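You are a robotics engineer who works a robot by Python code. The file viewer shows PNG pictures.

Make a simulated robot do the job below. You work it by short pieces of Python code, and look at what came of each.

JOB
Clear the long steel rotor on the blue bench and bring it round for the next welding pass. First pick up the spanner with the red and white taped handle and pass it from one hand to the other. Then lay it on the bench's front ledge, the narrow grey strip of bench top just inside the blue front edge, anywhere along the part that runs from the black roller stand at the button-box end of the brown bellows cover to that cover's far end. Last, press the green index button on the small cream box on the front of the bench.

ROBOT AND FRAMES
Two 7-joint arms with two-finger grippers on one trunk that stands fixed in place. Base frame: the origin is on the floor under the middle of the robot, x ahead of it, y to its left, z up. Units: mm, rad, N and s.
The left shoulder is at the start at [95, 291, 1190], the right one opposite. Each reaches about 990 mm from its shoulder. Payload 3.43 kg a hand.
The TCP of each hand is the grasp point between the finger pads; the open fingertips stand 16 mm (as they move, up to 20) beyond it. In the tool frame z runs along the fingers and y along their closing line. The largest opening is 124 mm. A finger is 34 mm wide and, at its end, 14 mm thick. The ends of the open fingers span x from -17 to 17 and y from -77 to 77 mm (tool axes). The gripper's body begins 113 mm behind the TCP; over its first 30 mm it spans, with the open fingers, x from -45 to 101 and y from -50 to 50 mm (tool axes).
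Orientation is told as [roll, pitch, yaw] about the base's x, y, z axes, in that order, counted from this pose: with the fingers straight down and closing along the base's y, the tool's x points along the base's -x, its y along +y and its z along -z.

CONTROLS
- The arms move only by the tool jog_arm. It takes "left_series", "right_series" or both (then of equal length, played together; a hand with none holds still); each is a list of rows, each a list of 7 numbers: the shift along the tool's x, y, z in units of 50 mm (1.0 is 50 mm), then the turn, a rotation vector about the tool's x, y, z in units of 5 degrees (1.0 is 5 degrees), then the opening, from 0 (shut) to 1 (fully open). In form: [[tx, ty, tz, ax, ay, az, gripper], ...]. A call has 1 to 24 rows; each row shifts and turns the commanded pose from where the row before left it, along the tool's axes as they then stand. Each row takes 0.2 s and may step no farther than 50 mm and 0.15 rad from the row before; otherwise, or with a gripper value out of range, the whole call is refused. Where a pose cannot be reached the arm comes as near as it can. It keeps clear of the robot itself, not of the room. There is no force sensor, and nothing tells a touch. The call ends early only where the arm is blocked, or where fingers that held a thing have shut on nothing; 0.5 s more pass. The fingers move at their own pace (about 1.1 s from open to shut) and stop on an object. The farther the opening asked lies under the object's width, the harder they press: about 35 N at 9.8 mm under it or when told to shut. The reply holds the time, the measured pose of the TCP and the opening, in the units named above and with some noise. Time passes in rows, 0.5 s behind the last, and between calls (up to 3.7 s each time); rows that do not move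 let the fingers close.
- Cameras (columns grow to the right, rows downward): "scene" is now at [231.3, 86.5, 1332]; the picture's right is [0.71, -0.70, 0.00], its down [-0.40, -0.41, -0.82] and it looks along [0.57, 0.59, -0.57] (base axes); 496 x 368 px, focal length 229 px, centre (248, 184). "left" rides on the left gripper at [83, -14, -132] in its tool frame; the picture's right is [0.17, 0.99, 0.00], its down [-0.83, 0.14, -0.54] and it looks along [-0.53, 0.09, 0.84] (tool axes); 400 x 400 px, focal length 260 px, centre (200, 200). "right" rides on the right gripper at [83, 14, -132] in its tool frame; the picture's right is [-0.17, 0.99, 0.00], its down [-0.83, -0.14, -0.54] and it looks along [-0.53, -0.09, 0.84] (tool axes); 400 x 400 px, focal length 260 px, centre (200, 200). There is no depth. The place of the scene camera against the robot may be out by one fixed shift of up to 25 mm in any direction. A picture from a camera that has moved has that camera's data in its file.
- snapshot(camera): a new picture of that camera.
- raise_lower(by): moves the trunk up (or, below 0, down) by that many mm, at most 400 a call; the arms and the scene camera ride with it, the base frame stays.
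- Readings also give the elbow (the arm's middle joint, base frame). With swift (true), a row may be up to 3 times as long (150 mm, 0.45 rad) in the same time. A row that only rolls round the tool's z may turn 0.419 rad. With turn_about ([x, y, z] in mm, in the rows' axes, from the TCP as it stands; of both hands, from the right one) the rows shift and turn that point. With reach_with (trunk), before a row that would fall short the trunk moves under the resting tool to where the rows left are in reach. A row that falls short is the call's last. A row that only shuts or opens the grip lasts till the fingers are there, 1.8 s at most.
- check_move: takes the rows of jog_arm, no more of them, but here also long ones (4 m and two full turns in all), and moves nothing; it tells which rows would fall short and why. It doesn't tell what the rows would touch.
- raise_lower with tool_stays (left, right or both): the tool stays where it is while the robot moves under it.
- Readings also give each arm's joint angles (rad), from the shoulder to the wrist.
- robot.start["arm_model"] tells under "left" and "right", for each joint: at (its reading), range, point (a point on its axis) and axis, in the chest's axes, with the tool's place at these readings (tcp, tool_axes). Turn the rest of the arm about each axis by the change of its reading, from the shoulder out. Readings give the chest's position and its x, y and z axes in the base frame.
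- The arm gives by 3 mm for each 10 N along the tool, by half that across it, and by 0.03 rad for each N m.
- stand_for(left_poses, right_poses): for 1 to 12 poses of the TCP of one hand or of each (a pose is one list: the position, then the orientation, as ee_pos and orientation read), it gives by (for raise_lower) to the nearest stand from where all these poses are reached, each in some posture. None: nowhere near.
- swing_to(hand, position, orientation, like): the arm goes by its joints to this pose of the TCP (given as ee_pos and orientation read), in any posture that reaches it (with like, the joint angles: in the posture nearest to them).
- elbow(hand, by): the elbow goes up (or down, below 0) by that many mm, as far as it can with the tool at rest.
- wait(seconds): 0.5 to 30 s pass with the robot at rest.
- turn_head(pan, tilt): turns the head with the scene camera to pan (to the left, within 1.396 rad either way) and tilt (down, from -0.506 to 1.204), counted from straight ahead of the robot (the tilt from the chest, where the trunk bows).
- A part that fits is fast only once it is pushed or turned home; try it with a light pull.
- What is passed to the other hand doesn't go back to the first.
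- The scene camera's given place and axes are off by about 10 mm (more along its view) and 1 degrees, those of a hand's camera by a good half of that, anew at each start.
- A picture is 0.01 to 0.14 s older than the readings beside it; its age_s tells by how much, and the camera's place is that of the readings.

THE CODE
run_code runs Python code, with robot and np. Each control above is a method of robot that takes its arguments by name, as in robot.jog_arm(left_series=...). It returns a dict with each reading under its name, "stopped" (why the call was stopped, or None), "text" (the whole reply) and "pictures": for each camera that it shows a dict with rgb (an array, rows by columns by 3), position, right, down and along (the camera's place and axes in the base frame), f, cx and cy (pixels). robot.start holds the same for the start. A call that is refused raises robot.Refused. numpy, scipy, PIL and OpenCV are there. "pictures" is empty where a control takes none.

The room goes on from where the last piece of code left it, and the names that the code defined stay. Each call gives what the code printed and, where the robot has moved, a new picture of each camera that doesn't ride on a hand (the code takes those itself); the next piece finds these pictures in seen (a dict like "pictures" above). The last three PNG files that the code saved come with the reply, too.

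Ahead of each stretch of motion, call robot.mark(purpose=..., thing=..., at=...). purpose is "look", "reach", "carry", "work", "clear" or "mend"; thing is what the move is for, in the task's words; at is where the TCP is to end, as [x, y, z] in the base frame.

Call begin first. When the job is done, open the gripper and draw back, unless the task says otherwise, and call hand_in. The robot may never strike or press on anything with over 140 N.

Request:
begin()

```text
The code runs in /workdir/runs/start0.
t: 0.0
left_ee_pos: [422.9, 569.2, 1060.8]
left_orientation: [0.0, 0.001, -0.001]
left_width: 124.0
left_joint angles: [0.548, 2.285, -0.033, 1.97, -1.175, 0.616, 2.1]
left_elbow: [137.2, 583.3, 1439.0]
right_ee_pos: [426.4, 76.4, 1002.1]
right_orientation: [0.0, 0.0, -0.001]
right_width: 124.1
right_joint angles: [2.583, -0.136, -1.587, 1.724, -1.428, 0.403, -2.827]
right_elbow: [435.7, -206.6, 1346.9]
trunk travel left (down, up): [-343.0, 248.0]
chest position: [78.2, -0.4, 1201.0]
chest axes: [[0.8319, 0.0, -0.5549], [0.0, 1.0, 0.0], [0.5549, 0.0, 0.8319]]
head pan, tilt: [0.796, 0.607]
at 0 s; pictures: scene
```

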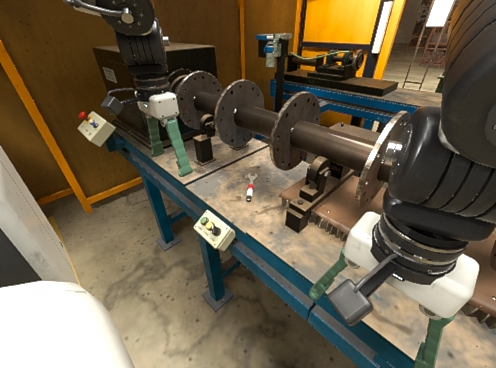

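```python
from PIL import Image
import json
print({k:v for k,v in robot.start.items() if k not in('pictures','text')})
def save(p,name,s=3):
    Image.fromarray(p['rgb']).resize((p['rgb'].shape[1]*s,p['rgb'].shape[0]*s),Image.LANCZOS).save(name)
P={}
for c in ['scene','left','right']:
    r=robot.snapshot(camera=c)
    p=r['pictures'][c];P[c]=p
    print(c,{k:v for k,v in p.items() if k!='rgb'})
    save(p,c+'.png',3 if c=='scene' else 2)
```

```text
{'stopped': None, 't': 0.0, 'left_ee_pos': [422.9, 569.2, 1060.8], 'left_orientation': [0.0, 0.001, -0.001], 'left_width': 124.0, 'left_joint angles': [0.548, 2.285, -0.033, 1.97, -1.175, 0.616, 2.1], 'left_elbow': [137.2, 583.3, 1439.0], 'right_ee_pos': [426.4, 76.4, 1002.1], 'right_orientation': [0.0, 0.0, -0.001], 'right_width': 124.1, 'right_joint angles': [2.583, -0.136, -1.587, 1.724, -1.428, 0.403, -2.827], 'right_elbow': [435.7, -206.6, 1346.9], 'trunk travel left (down, up)': [-343.0, 248.0], 'chest position': [78.2, -0.4, 1201.0], 'chest axes': [[0.8319, 0.0, -0.5549], [0.0, 1.0, 0.0], [0.5549, 0.0, 0.8319]], 'head pan, tilt': [0.796, 0.607], 'arm_model': {'left': {'at': [0.54856, 2.28464, -0.03403, 1.97048, -1.17496, 0.6154, 2.09981], 'range': [[-1.15192, 2.96706], [-0.40143, 2.56563], [-2.56563, 2.56563], [0.03491, 2.51327], [-1.46608, 1.46608], [-2.00713, 2.00713], [-3.00197, 3.00197]], 'point': [[20.0, 216.0, 0.0], [20.0, 291.0, 0.0], [-19.4, 378.2, 64.5], [-83.6, 582.5, 231.0], [173.1, 530.0, 320.4], [228.9, 570.0, 278.9], [259.4, 569.9, 233.1]], 'axis': [[0.0, -1.0, 0.0], [0.8533, 0.0, 0.5214], [0.3414, -0.7559, -0.5587], [0.3649, 0.6544, -0.6623], [-0.0225, -0.705, -0.7089], [-0.7181, 0.5047, -0.4791], [-0.5549, 0.0001, 0.8319]], 'slides': [False, False, False, False, False, False, False], 'tcp': [364.9, 569.9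, 75.1], 'tool_axes': [[-0.8319, 0.0001, -0.5549], [0.0002, 1.0, 0.0], [0.5549, -0.0001, -0.8319]]}, 'right': {'at': [2.58309, -0.13544, -1.58598, 1.72404, -1.4282, 0.40282, -2.82726], 'range': [[-1.15192, 2.96706], [-0.40143, 2.56563], [-2.56563, 2.56563], [0.03491, 2.51327], [-1.46608, 1.46608], [-2.00713, 2.00713], [-3.00197, 3.00197]], 'point': [[20.0, -216.1, 0.0], [20.0, -291.0, 0.0], [80.6, -275.4, 97.0], [220.2, -207.2, 319.4], [198.6, 65.5, 276.9], [264.5, 75.2, 232.1], [295.0, 75.2, 186.4]], 'axis': [[0.0, -1.0, 0.0], [0.8481, 0.0, -0.5299], [0.525, 0.1351, 0.8403], [-0.8491, 0.0151, 0.5281], [0.5099, 0.2846, 0.8117], [-0.2573, 0.9509, -0.1718], [0.5552, 0.0, -0.8317]], 'slides': [False, False, False, False, False, False, False], 'tcp': [400.5, 75.2, 28.3], 'tool_axes': [[-0.8317, -0.0003, -0.5552], [-0.0002, 1.0, -0.0002], [0.5552, 0.0, -0.8317]]}}}
scene {'position': array([ 231.3,   86.5, 1332. ]), 'right': array([ 0.7145, -0.6996,  0.    ]), 'down': array([-0.3997, -0.4082, -0.8207]), 'along': array([ 0.5742,  0.5864, -0.5714]), 'f': 229.4, 'cx': 248.0, 'cy': 184.0, 'age_s': 0.02}
left {'position': array([ 341.4,  555.8, 1194.6]), 'right': array([-0.1648,  0.9863, -0.0013]), 'down': array([0.8301, 0.1394, 0.5399]), 'along': array([ 0.5327,  0.0878, -0.8418]), 'f': 259.7, 'cx': 200.0, 'cy': 200.0, 'age_s': 0.042}
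right {'position': array([ 343.7,   88.3, 1134.8]), 'right': array([1.648e-01, 9.863e-01, 3.000e-04]), 'down': array([ 0.8307, -0.139 ,  0.5392]), 'along': array([ 0.5318, -0.0886, -0.8422]), 'f': 259.7, 'cx': 200.0, 'cy': 200.0, 'age_s': 0.032}
at 0 s; pictures: scene.png, left.png, right.png
```

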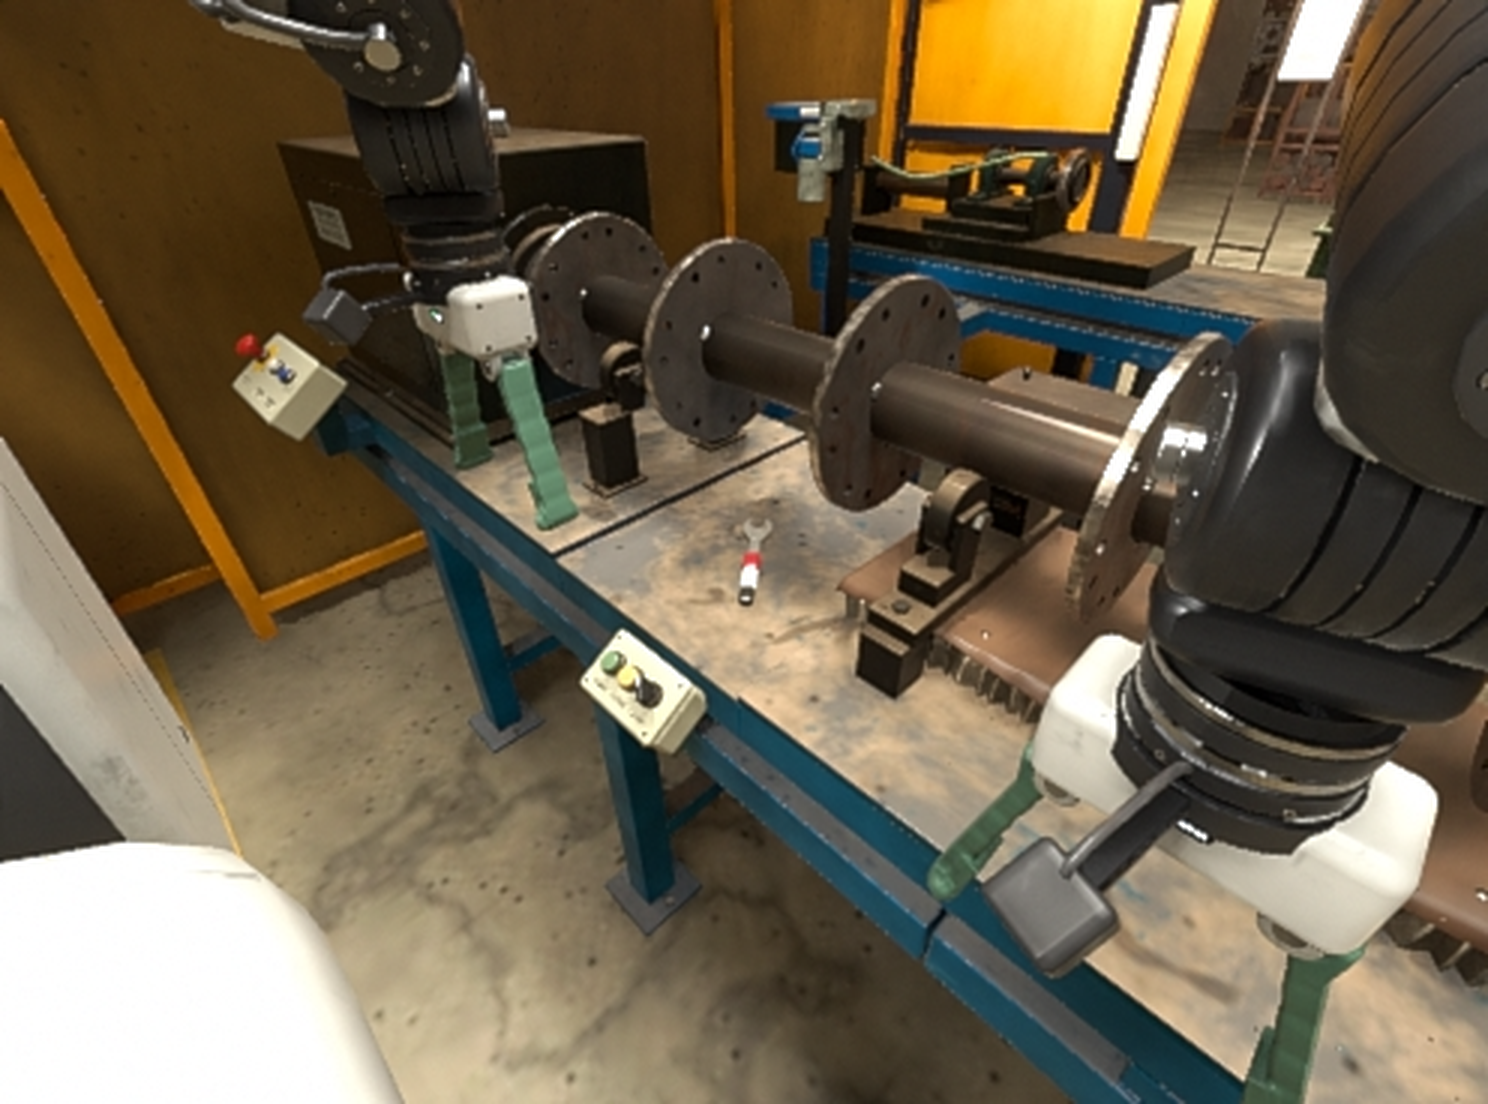

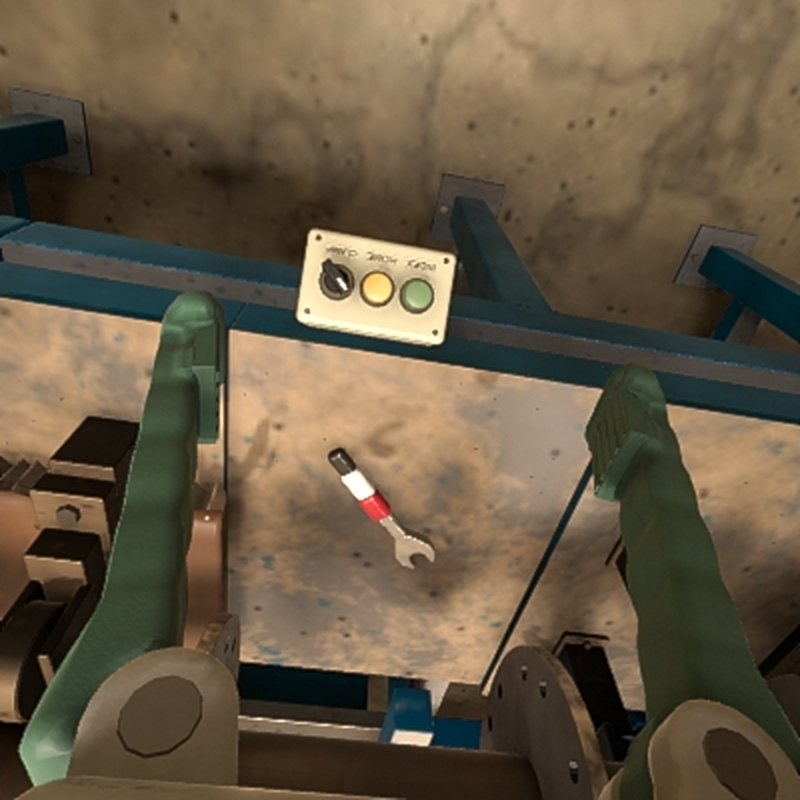

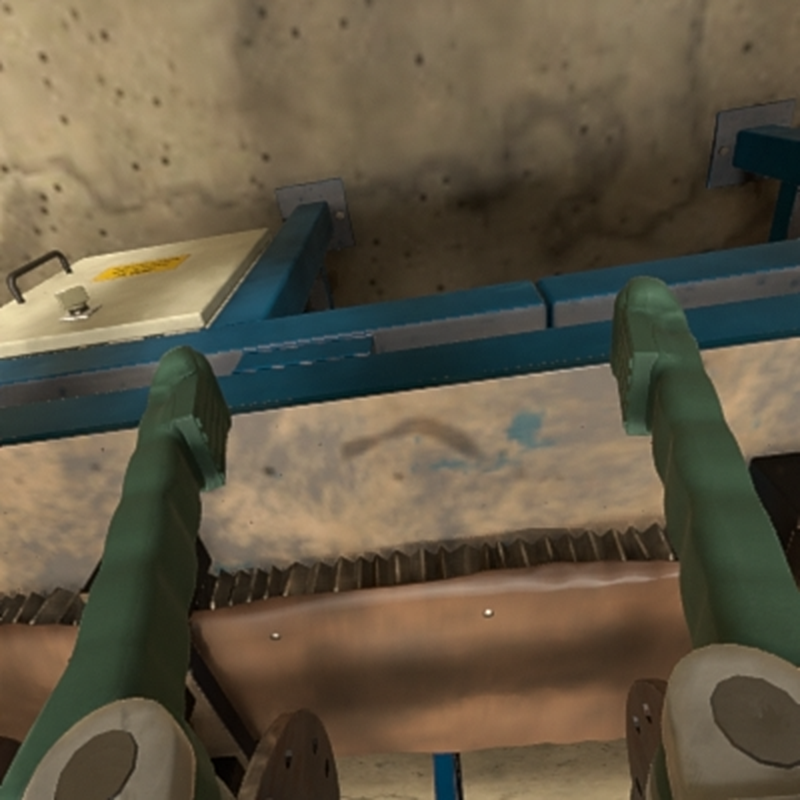

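```python
def ray(p,u,v):
    d=p['along']+p['right']*(u-p['cx'])/p['f']+p['down']*(v-p['cy'])/p['f']
    return np.array(p['position'],float),d/np.linalg.norm(d)
def tri(*obs):
    A=np.zeros((3,3));b=np.zeros(3);rs=[]
    for p,u,v in obs:
        o,d=ray(p,u,v);M=np.eye(3)-np.outer(d,d);A+=M;b+=M@o;rs.append((o,M))
    x=np.linalg.solve(A,b)
    return x.round(1),[round(float(np.linalg.norm(M@(x-o))),1) for o,M in rs]
def onz(p,u,v,z):
    o,d=ray(p,u,v);return (o+d*(z-o[2])/d[2]).round(1)
def proj(p,x):
    d=np.array(x)-p['position'];z=d@p['along']
    return np.array([p['cx']+p['f']*(d@p['right'])/z,p['cy']+p['f']*(d@p['down'])/z])
from PIL import ImageDraw
def crop(p,box,name,s=8,step=10):
    im=Image.fromarray(p['rgb']).crop(box).resize(((box[2]-box[0])*s,(box[3]-box[1])*s),Image.BICUBIC)
    d=ImageDraw.Draw(im)
    for u in range((box[0]//step+1)*step,box[2],step):
        d.line([((u-box[0])*s,0),((u-box[0])*s,8)],fill='cyan');d.text(((u-box[0])*s+2,8),str(u),fill='cyan')
    for v in range((box[1]//step+1)*step,box[3],step):
        d.line([(0,(v-box[1])*s),(8,(v-box[1])*s)],fill='cyan');d.text((10,(v-box[1])*s-4),str(v),fill='cyan')
    for u in range((box[0]//step+1)*step,box[2],step):
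        for v in range((box[1]//step+1)*step,box[3],step):
            d.point([((u-box[0])*s,(v-box[1])*s)],fill='cyan')
    im.save(name)
crop(P['scene'],(180,155,320,260),'a.png')
crop(P['left'],(130,105,250,295),'b.png',6)
S=P['scene'];L=P['left'];Rr=P['right']
print('green',tri((S,613/3,662/3),(L,417/2,295/2)))
print('yellow',tri((S,628/3,677/3),(L,377/2,289/2)))
print('tail',tri((S,745/3,602/3),(L,336/2,452/2)))
print('red',tri((S,752/3,559/3),(L,376/2,508/2)))
print('head',tri((S,756/3,528/3),(L,417/2,553/2)))
```

```text
green (array([508.9, 593.6, 785.7]), [12.2, 12.2])
yellow (array([506.7, 560.2, 788.7]), [10.9, 10.9])
tail (array([672.2, 545.2, 804.2]), [12.1, 12.1])
red (array([733.4, 593.9, 811.2]), [12.4, 12.4])
head (array([799.7, 650.2, 803.7]), [10.9, 10.9])
at 0 s; pictures: a.png, b.png
```

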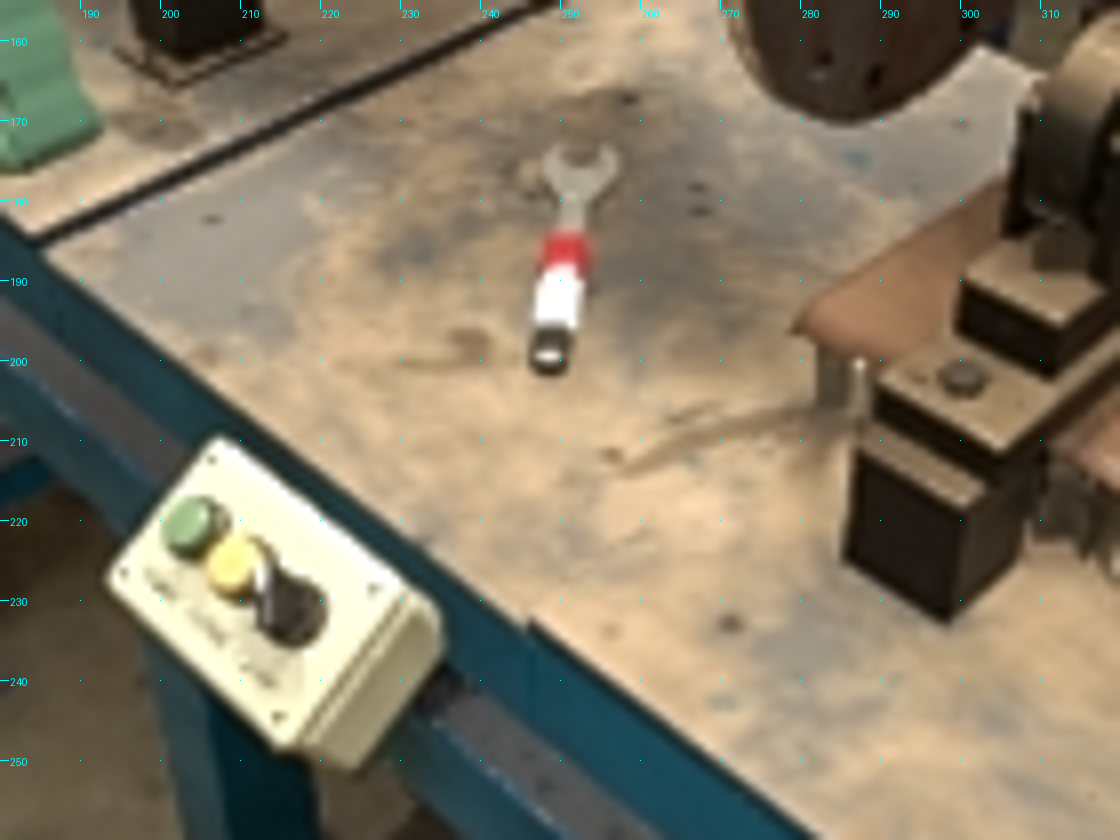

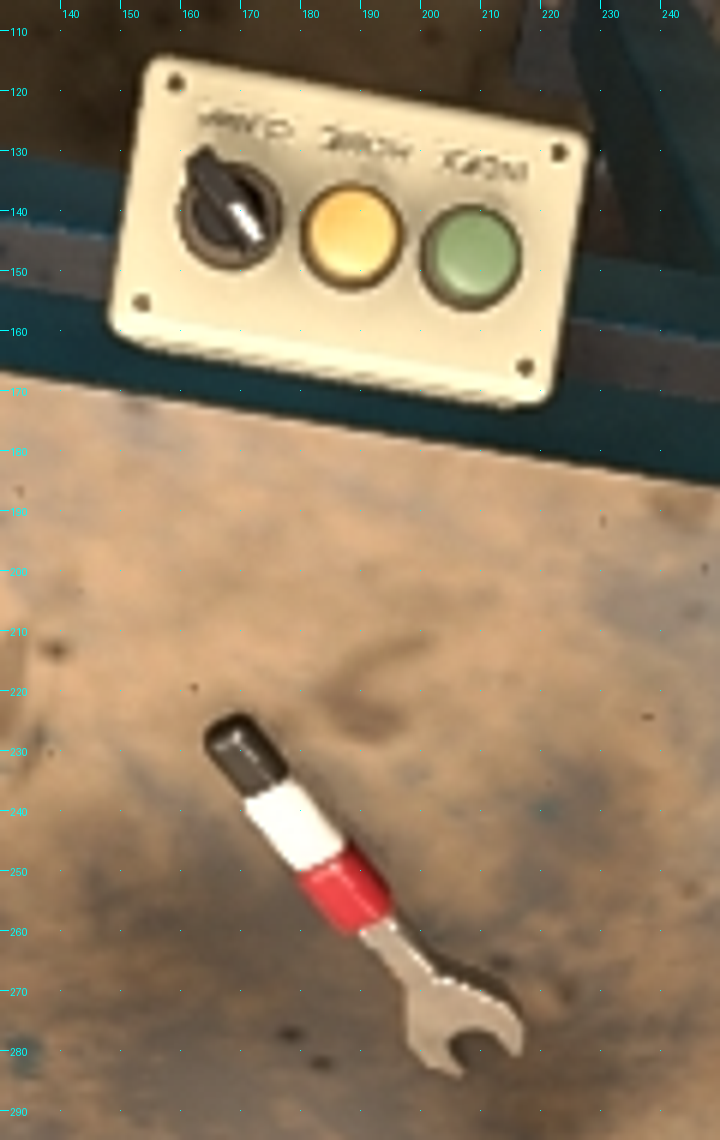

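```python
crop(S,(130,60,260,190),'a.png',8)
crop(S,(290,200,496,368),'b.png',6)
crop(S,(140,210,340,330),'c.png',6)
```

```text
at 0 s; pictures: a.png, b.png, c.png
```

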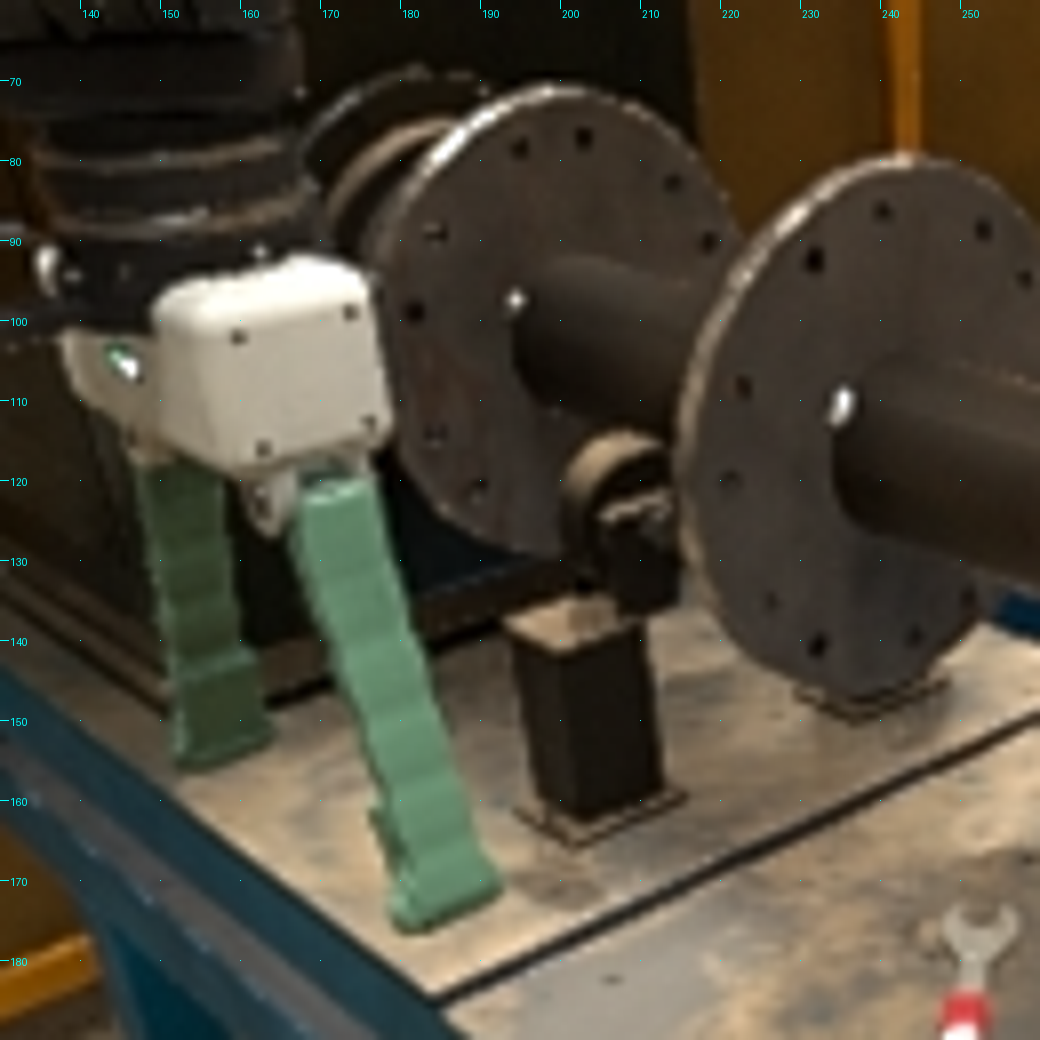

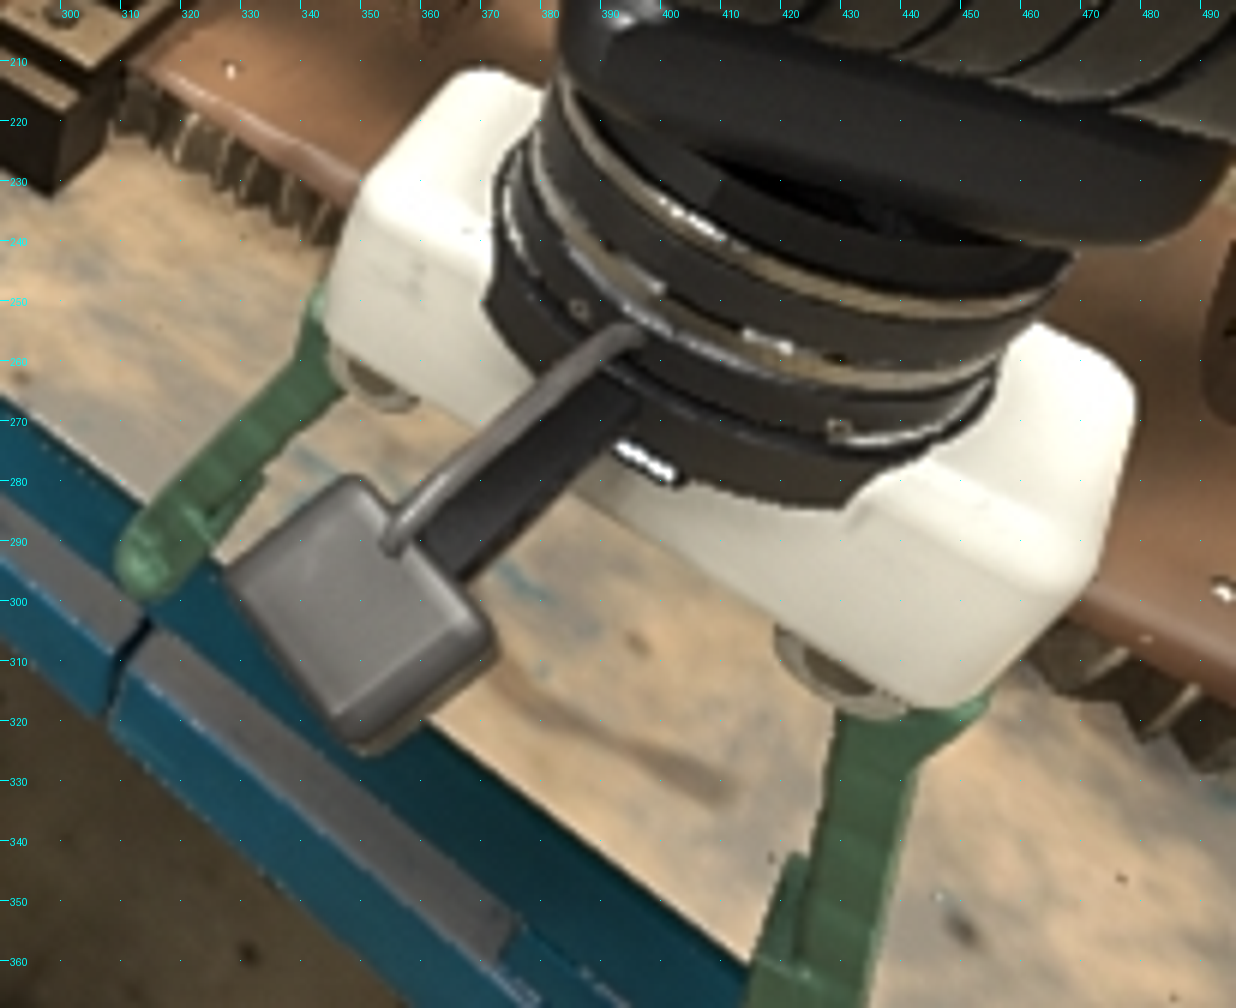

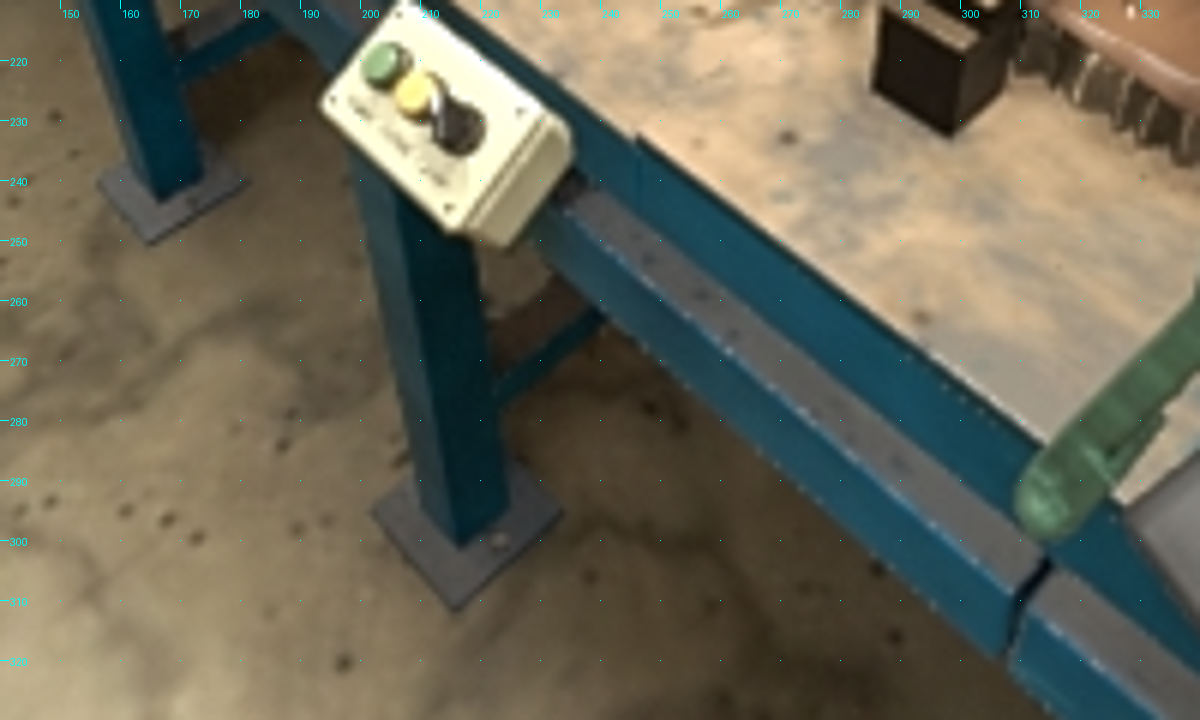

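```python
crop(L,(0,30,140,310),'a.png',5)
crop(L,(200,70,400,350),'b.png',5)
crop(Rr,(240,30,400,300),'c.png',5)
```

```text
at 0 s; pictures: a.png, b.png, c.png
```

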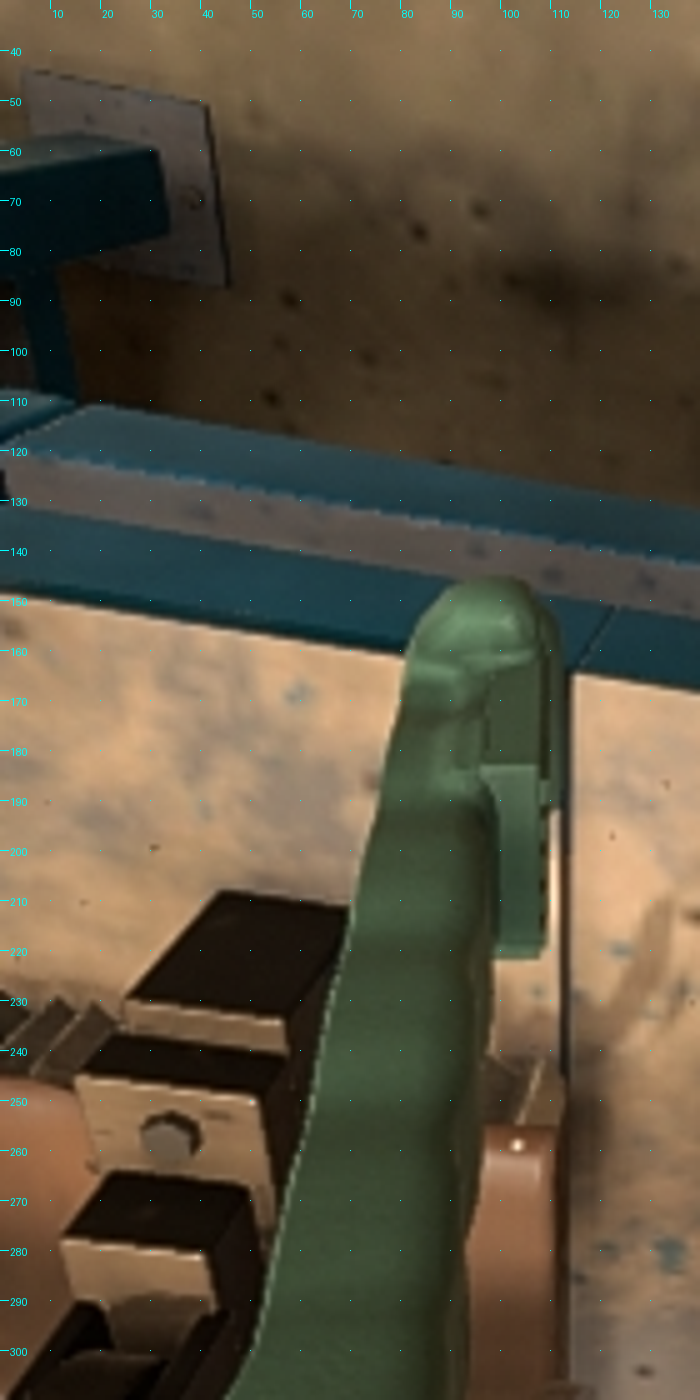

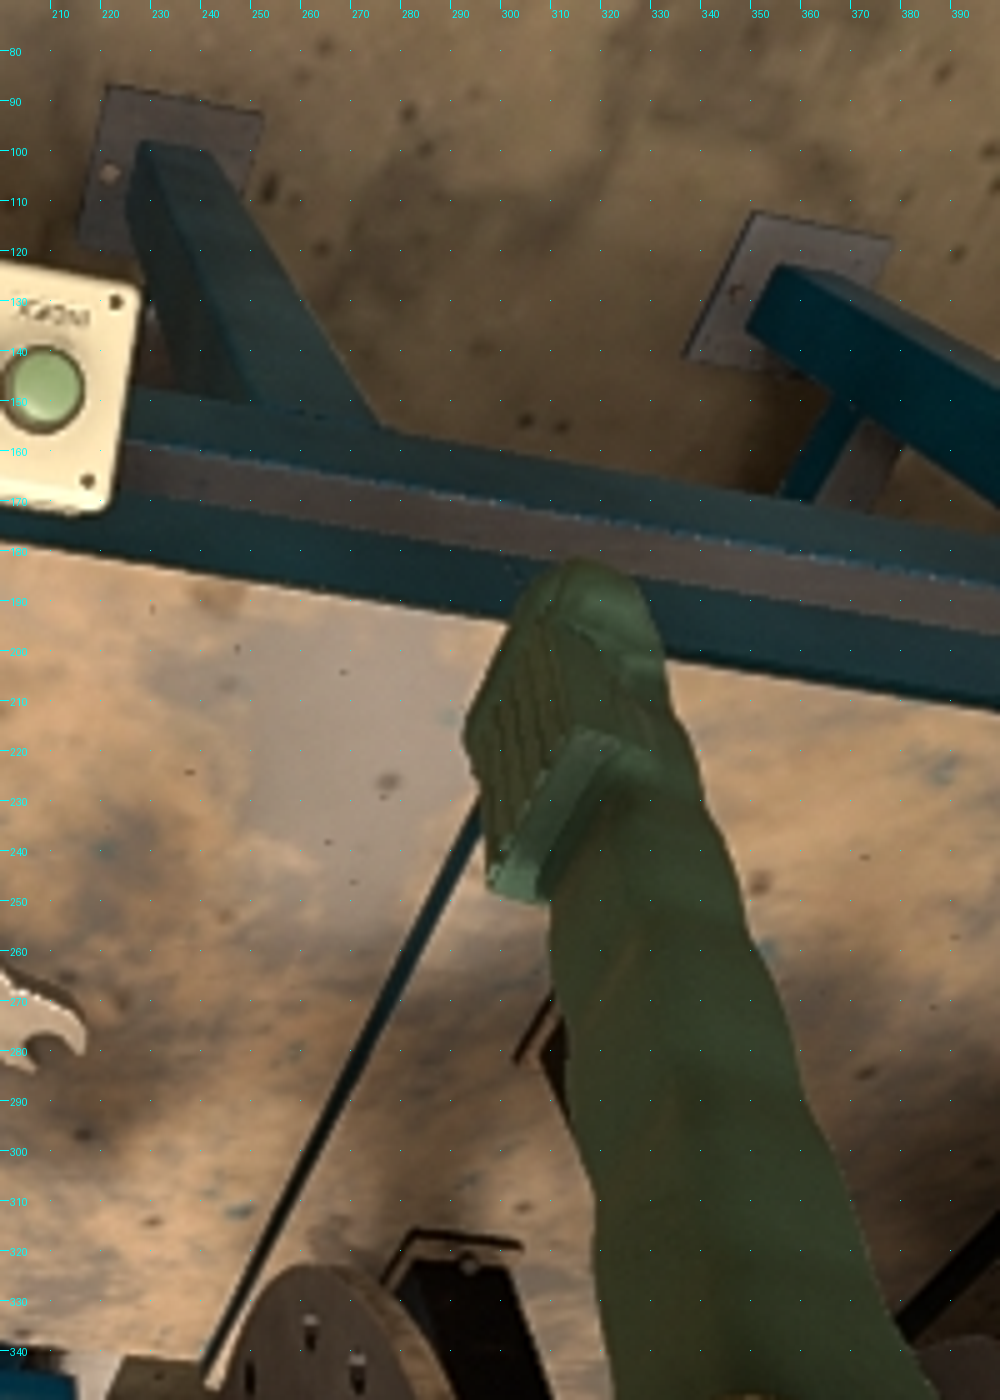

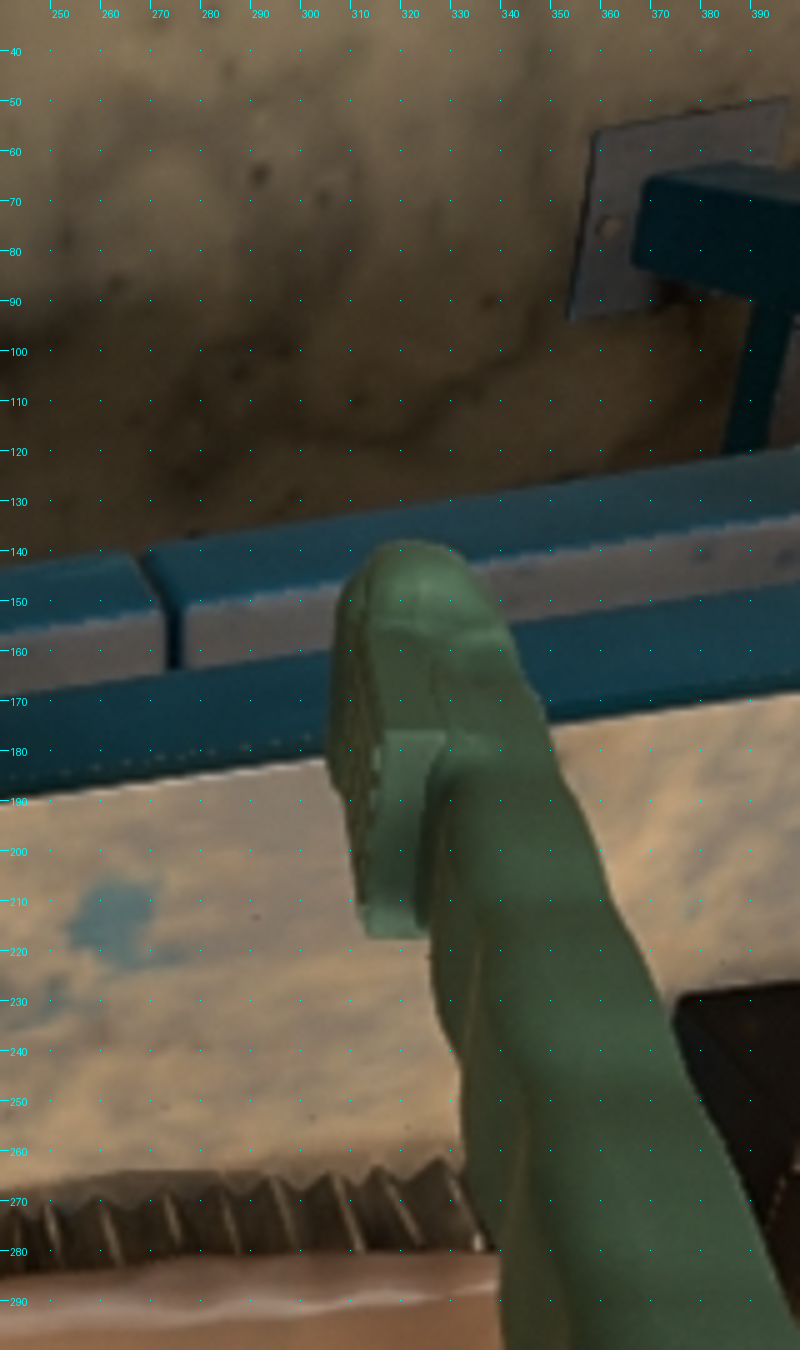

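```python
from scipy.optimize import least_squares
from scipy.spatial.transform import Rotation as Rot
def corr(p,c):
    M=np.array([p['right'],p['down'],p['along']]).T
    U,_,Vt=np.linalg.svd(M);M=U@Vt
    q=dict(p);q['position']=np.array(p['position'])+M@c[:3]
    M2=M@Rot.from_rotvec(c[3:6]).as_matrix()
    q['right'],q['down'],q['along']=M2.T
    return q
pics={'S':(S,'scene'),'L':(L,'left'),'R':(Rr,'right')}
F={
'scr1':{'S':(206.4,212.2),'L':(217.6,166.1)},
'scr2':{'S':(195.5,226.5),'L':(223.2,130.3)},
'scr3':{'S':(214.8,244.5),'L':(159.2,118.7)},
'scr4':{'S':(226.8,228.4),'L':(153.5,155.3)},
'green':{'S':(203.4,220.6),'L':(208.5,147.6)},
'yellow':{'S':(208.7,225.6),'L':(188.6,144.2)},
'bolt':{'S':(300.4,201.8),'L':(33.6,257.8)},
'blk':{'S':(298.2,232.8),'L':(44,208),'R':(375.5,229)},
'spot1':{'S':(206.4,182.3),'L':(277.6,226.3)},
'spot2':{'S':(256.3,211.8),'L':(139,213.2)},
'f1a':{'S':(216,311.5),'L':(221.2,87)},
'f1b':{'S':(201.8,295),'L':(252.8,92.6)},
'f1c':{'S':(233.8,295.2),'L':(215.6,118)},
'f2a':{'S':(165,250.6),'L':(350.8,112.3)},
'f2b':{'S':(155.8,240.3),'L':(378,117.7)},
'f2c':{'S':(181.5,240),'L':(337,141)},
'f0a':{'L':(41.2,50.6),'R':(397.6,49.3)},
'f0b':{'L':(4.5,44),'R':(358.6,56)},
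'seam':{'S':(309.3,309.5),'R':(274.7,152)},
'seam2':{'S':(315,303.5),'R':(274.7,163.8)},
'wr':{'S':(250.2,188.2),'L':(183.8,248.5)},
'jaw':{'S':(252.5,176),'L':(207,277)},
}
FIX=[('S',(158.0,154.0),(422.9,569.2+69,1060.8-14)),('S',(185.6,173.6),(422.9,569.2-69,1060.8-14))]
ZC={k:(8,6) for k in F if k[0]=='f'}
PL=['blk','spot1','spot2']
def BA(verbose=True):
    names=list(F);cams=['scene','left','right']
    x0=np.concatenate([np.zeros(18),[800]]+[tri(*[(pics[k][0],*uv) for k,uv in F[n].items()])[0] for n in names])
    def res(x):
        C={c:x[6*i:6*i+6] for i,c in enumerate(cams)}
        Q={k:corr(p,C[c]) for k,(p,c) in pics.items()}
        r=[C['scene'][:3]/15,C['scene'][3:]/0.015,C['left'][:3]/4,C['left'][3:]/0.008,C['right'][:3]/4,C['right'][3:]/0.008]
        for i,n in enumerate(names):
            X=x[19+3*i:22+3*i]
            for k,uv in F[n].items(): r.append((proj(Q[k],X)-uv)/0.5)
            if n in ZC:r.append([(X[2]-ZC[n][0])/ZC[n][1]])
            if n in PL:r.append([(X[2]-x[18])/1])
        for k,uv,X in FIX:r.append((proj(Q[k],X)-uv)/1.0)
        return np.concatenate(r)
    s=least_squares(res,x0,loss='soft_l1',x_scale='jac');x=s.x
    C={c:x[6*i:6*i+6] for i,c in enumerate(cams)}
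    Q={k:corr(p,C[c]) for k,(p,c) in pics.items()}
    X={n:x[19+3*i:22+3*i] for i,n in enumerate(names)}
    sd=np.sqrt(np.diag(np.linalg.inv(s.jac.T@s.jac)))
    if verbose:
        for c in cams:print(c,C[c][:3].round(1),np.degrees(C[c][3:]).round(2))
        print('bench z',x[18].round(1),sd[18].round(1))
        for i,n in enumerate(names):print(n,X[n].round(1),sd[19+3*i:22+3*i].round(1),{k:(proj(Q[k],X[n])-uv).round(1).tolist() for k,uv in F[n].items()})
        for k,uv,Xx in FIX:print(k,(proj(Q[k],Xx)-uv).round(1))
    return C,Q,X,x[18]
C,Q,X,zb=BA()
print('edge R',onz(Q['R'],240,190,zb),onz(Q['R'],400,168,zb),onz(Q['R'],0,223,zb))
print('edge L',onz(Q['L'],0,149,zb),onz(Q['L'],400,212.5,zb))
print('bellows',onz(Q['R'],270,268,zb),onz(Q['R'],110,286,zb))
print('spanner',onz(Q['L'],166.5,225,zb+6),onz(Q['L'],212,282.5,zb+5))
```

```text
scene [ -7.6  15.4 -11. ] [-0.18 -0.38  1.68]
left [ 0.1 -0.   3.1] [-0.08  0.51  0.31]
right [-1.6 -1.6  7.2] [-0.12 -0.05 -0.35]
bench z 796.3 4.9
scr1 [527.9 621.7 783.9] [3.8 4.7 5. ] {'S': [0.1, -0.1], 'L': [0.0, -0.0]}
scr2 [475.4 623.  750.2] [3.6 4.8 5.2] {'S': [-0.2, 0.1], 'L': [-0.0, 0.1]}
scr3 [473.9 512.3 748.3] [3.5 4.1 5. ] {'S': [-0.0, 0.0], 'L': [-0.0, 0.0]}
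scr4 [526.7 511.1 782. ] [3.7 4.  4.8] {'S': [-0.1, 0.1], 'L': [-0.0, 0.1]}
green [499.5 600.7 777.7] [3.7 4.5 5.2] {'S': [0.3, -0.2], 'L': [0.0, -0.2]}
yellow [498.3 566.9 779.1] [3.9 4.3 5.9] {'S': [0.6, -0.4], 'L': [0.1, -0.3]}
bolt [683.  347.4 891.8] [5.  3.9 4.4] {'S': [0.0, -0.0], 'L': [0.0, -0.0]}
blk [655.3 323.3 797.6] [4.8 4.  4.8] {'S': [0.5, 0.6], 'L': [0.4, 0.1], 'R': [-0.0, -0.1]}
spot1 [629.9 760.6 796.1] [5.  6.6 4.9] {'S': [-0.5, -0.2], 'L': [-0.2, 0.1]}
spot2 [641.4 493.3 795.6] [4.6 4.3 5.1] {'S': [-1.3, -1.2], 'L': [-0.4, 0.1]}
f1a [516.3 687.1   6.9] [7.8 9.2 5.6] {'S': [0.0, -0.2], 'L': [-0.0, -0.1]}
f1b [516.5 825.4   6. ] [8.1 9.8 5.9] {'S': [-0.2, -0.2], 'L': [-0.2, -0.0]}
f1c [648.9 688.4   4.7] [8.3 9.4 6.6] {'S': [-0.4, -0.3], 'L': [-0.3, -0.0]}
f2a [ 524.9 1282.     8.7] [ 9.9 13.2  5.8] {'S': [-0.0, 0.2], 'L': [0.0, 0.1]}
f2b [ 526.4 1415.7    9.4] [10.7 14.8  6.1] {'S': [0.6, 0.3], 'L': [0.2, -0.0]}
f2c [ 660.1 1280.6    8.9] [10.3 13.3  5.9] {'S': [0.0, 0.2], 'L': [0.1, 0.1]}
f0a [403.3 330.7 744.4] [3.5 3.9 5.6] {'L': [0.0, 0.1], 'R': [-0.1, -0.1]}
f0b [402.7 281.3 747.7] [3.6 3.9 5.6] {'L': [0.1, -0.1], 'R': [-0.0, 0.0]}
seam [599.8 216.8 567.4] [27.  12.9 58.7] {'S': [0.0, 0.4], 'R': [0.2, 0.2]}
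seam2 [616.3 210.3 592.8] [30.7 13.3 60.4] {'S': [0.0, -0.0], 'R': [-0.0, -0.0]}
wr [712.8 588.1 800.5] [5.9 4.9 6.2] {'S': [-0.3, 1.1], 'L': [-0.0, 0.3]}
jaw [792.5 650.9 796.8] [6.4 5.8 5.8] {'S': [0.1, -0.1], 'L': [0.0, -0.1]}
S [-0.3  0.6]
S [ 0.6 -0.2]
edge R [548.2 112.2 796.3] [547.8 336.3 796.3] [ 548.8 -275.3  796.3]
edge L [548.9 270.5 796.3] [561.1 978.8 796.3]
bellows [721.8 153.3 796.3] [ 723.8 -152.5  796.3]
spanner [655.6 547.5 802.3] [803.8 664.2 801.3]
at 0 s; pictures: none, as the robot has not moved
```

```python
F['f1a']['R']=(358.6,56);F['f1b']['R']=(397.6,49.3);F['f1c']['R']=(353.8,94)
F['f0a']['R']=(171.5,89);F['f0b']['R']=(138,94.5)
C,Q,X,zb=BA()
print('edge R',onz(Q['R'],240,190,zb),onz(Q['R'],400,168,zb),onz(Q['R'],0,223,zb))
print('edge L',onz(Q['L'],0,149,zb),onz(Q['L'],400,212.5,zb))
print('bellows',onz(Q['R'],270,268,zb),onz(Q['R'],110,286,zb))
print('spanner',onz(Q['L'],166.5,225,zb+6),onz(Q['L'],212,282.5,zb+5))
crop(S,(200,60,420,240),'a.png',6)
crop(Rr,(0,70,260,400),'b.png',4)
crop(L,(80,290,320,400),'c.png',5)
```

```text
scene [-9.2 10.  -9.4] [-0.47 -0.27  1.13]
left [-3.3 -1.   1.5] [-0.19  0.29 -0.09]
right [-0.4 -0.4  3.8] [0.09 0.08 0.28]
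bench z 804.5 5.1
scr1 [525.7 615.4 789.4] [3.8 4.7 5.2] {'S': [0.1, -0.1], 'L': [0.0, -0.1]}
scr2 [473.9 616.2 755.7] [3.6 4.7 5.4] {'S': [-0.1, 0.1], 'L': [-0.0, 0.1]}
scr3 [472.7 506.8 755. ] [3.4 3.9 4.9] {'S': [0.0, -0.0], 'L': [0.0, -0.0]}
scr4 [524.8 506.1 788.6] [3.7 3.9 4.7] {'S': [-0.1, 0.1], 'L': [-0.0, 0.0]}
green [497.7 594.5 783.4] [3.7 4.5 5.4] {'S': [0.3, -0.2], 'L': [0.1, -0.2]}
yellow [496.6 561.1 785.1] [3.9 4.3 6. ] {'S': [0.7, -0.4], 'L': [0.1, -0.3]}
bolt [679.1 345.9 899.1] [4.5 3.6 3.8] {'S': [-0.0, 0.1], 'L': [-0.0, 0.0]}
blk [651.8 321.7 806.7] [4.2 3.7 4. ] {'S': [0.2, 0.6], 'L': [0.4, 0.1], 'R': [-0.1, -0.1]}
spot1 [623.5 751.4 804.2] [4.9 5.9 5.1] {'S': [-0.8, -0.6], 'L': [-0.2, 0.0]}
spot2 [637.2 489.1 803.7] [4.9 4.2 5.2] {'S': [-1.5, -1.4], 'L': [-0.4, 0.1]}
f1a [517.7 676.4   7. ] [7.1 6.4 5. ] {'S': [0.1, 0.3], 'L': [-0.0, -0.3], 'R': [0.3, 0.5]}
f1b [517.5 814.7   8.7] [7.1 6.8 5. ] {'S': [-0.3, -0.2], 'L': [0.0, -0.0], 'R': [-0.2, 0.1]}
f1c [652.9 678.4   4.4] [7.5 6.8 6. ] {'S': [0.0, -0.1], 'L': [-0.4, 0.4], 'R': [0.1, -0.5]}
f2a [ 524.1 1269.2    8.1] [8.2 9.3 5.8] {'S': [-0.1, 0.1], 'L': [-0.0, 0.1]}
f2b [ 524.9 1401.8    8.8] [ 8.6 10.5  5.9] {'S': [0.4, 0.1], 'L': [0.2, -0.1]}
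f2c [ 659.1 1268.5    8.5] [8.6 9.4 5.8] {'S': [0.0, 0.1], 'L': [0.0, 0.1]}
f0a [508.4 -52.5  10. ] [7.4 7.  5.4] {'L': [0.1, 0.3], 'R': [-0.2, -0.3]}
f0b [ 508.  -191.4    7.7] [7.8 7.6 5.3] {'L': [0.0, -0.2], 'R': [0.1, 0.2]}
seam [561.5 201.1 653.5] [13.8  7.4 29.1] {'S': [-0.0, 0.1], 'R': [0.1, 0.1]}
seam2 [574.  194.6 679. ] [16.1  7.7 30.8] {'S': [-0.0, 0.0], 'R': [0.0, 0.0]}
wr [708.1 582.9 807.1] [5.8 4.6 6.1] {'S': [-0.3, 1.1], 'L': [-0.0, 0.3]}
jaw [786.8 645.3 803. ] [6.2 5.2 5.8] {'S': [0.1, -0.2], 'L': [0.0, -0.1]}
S [-0.2  0.5]
S [0.7 0.4]
edge R [544.  114.3 804.5] [546.5 336.5 804.5] [ 539.6 -264.   804.5]
edge L [547.5 268.6 804.5] [554.4 963.3 804.5]
bellows [715.3 153.4 804.5] [ 712.  -146.   804.5]
spanner [650.6 542.7 810.5] [795.5 658.  809.5]
at 0 s; pictures: a.png, b.png, c.png
```

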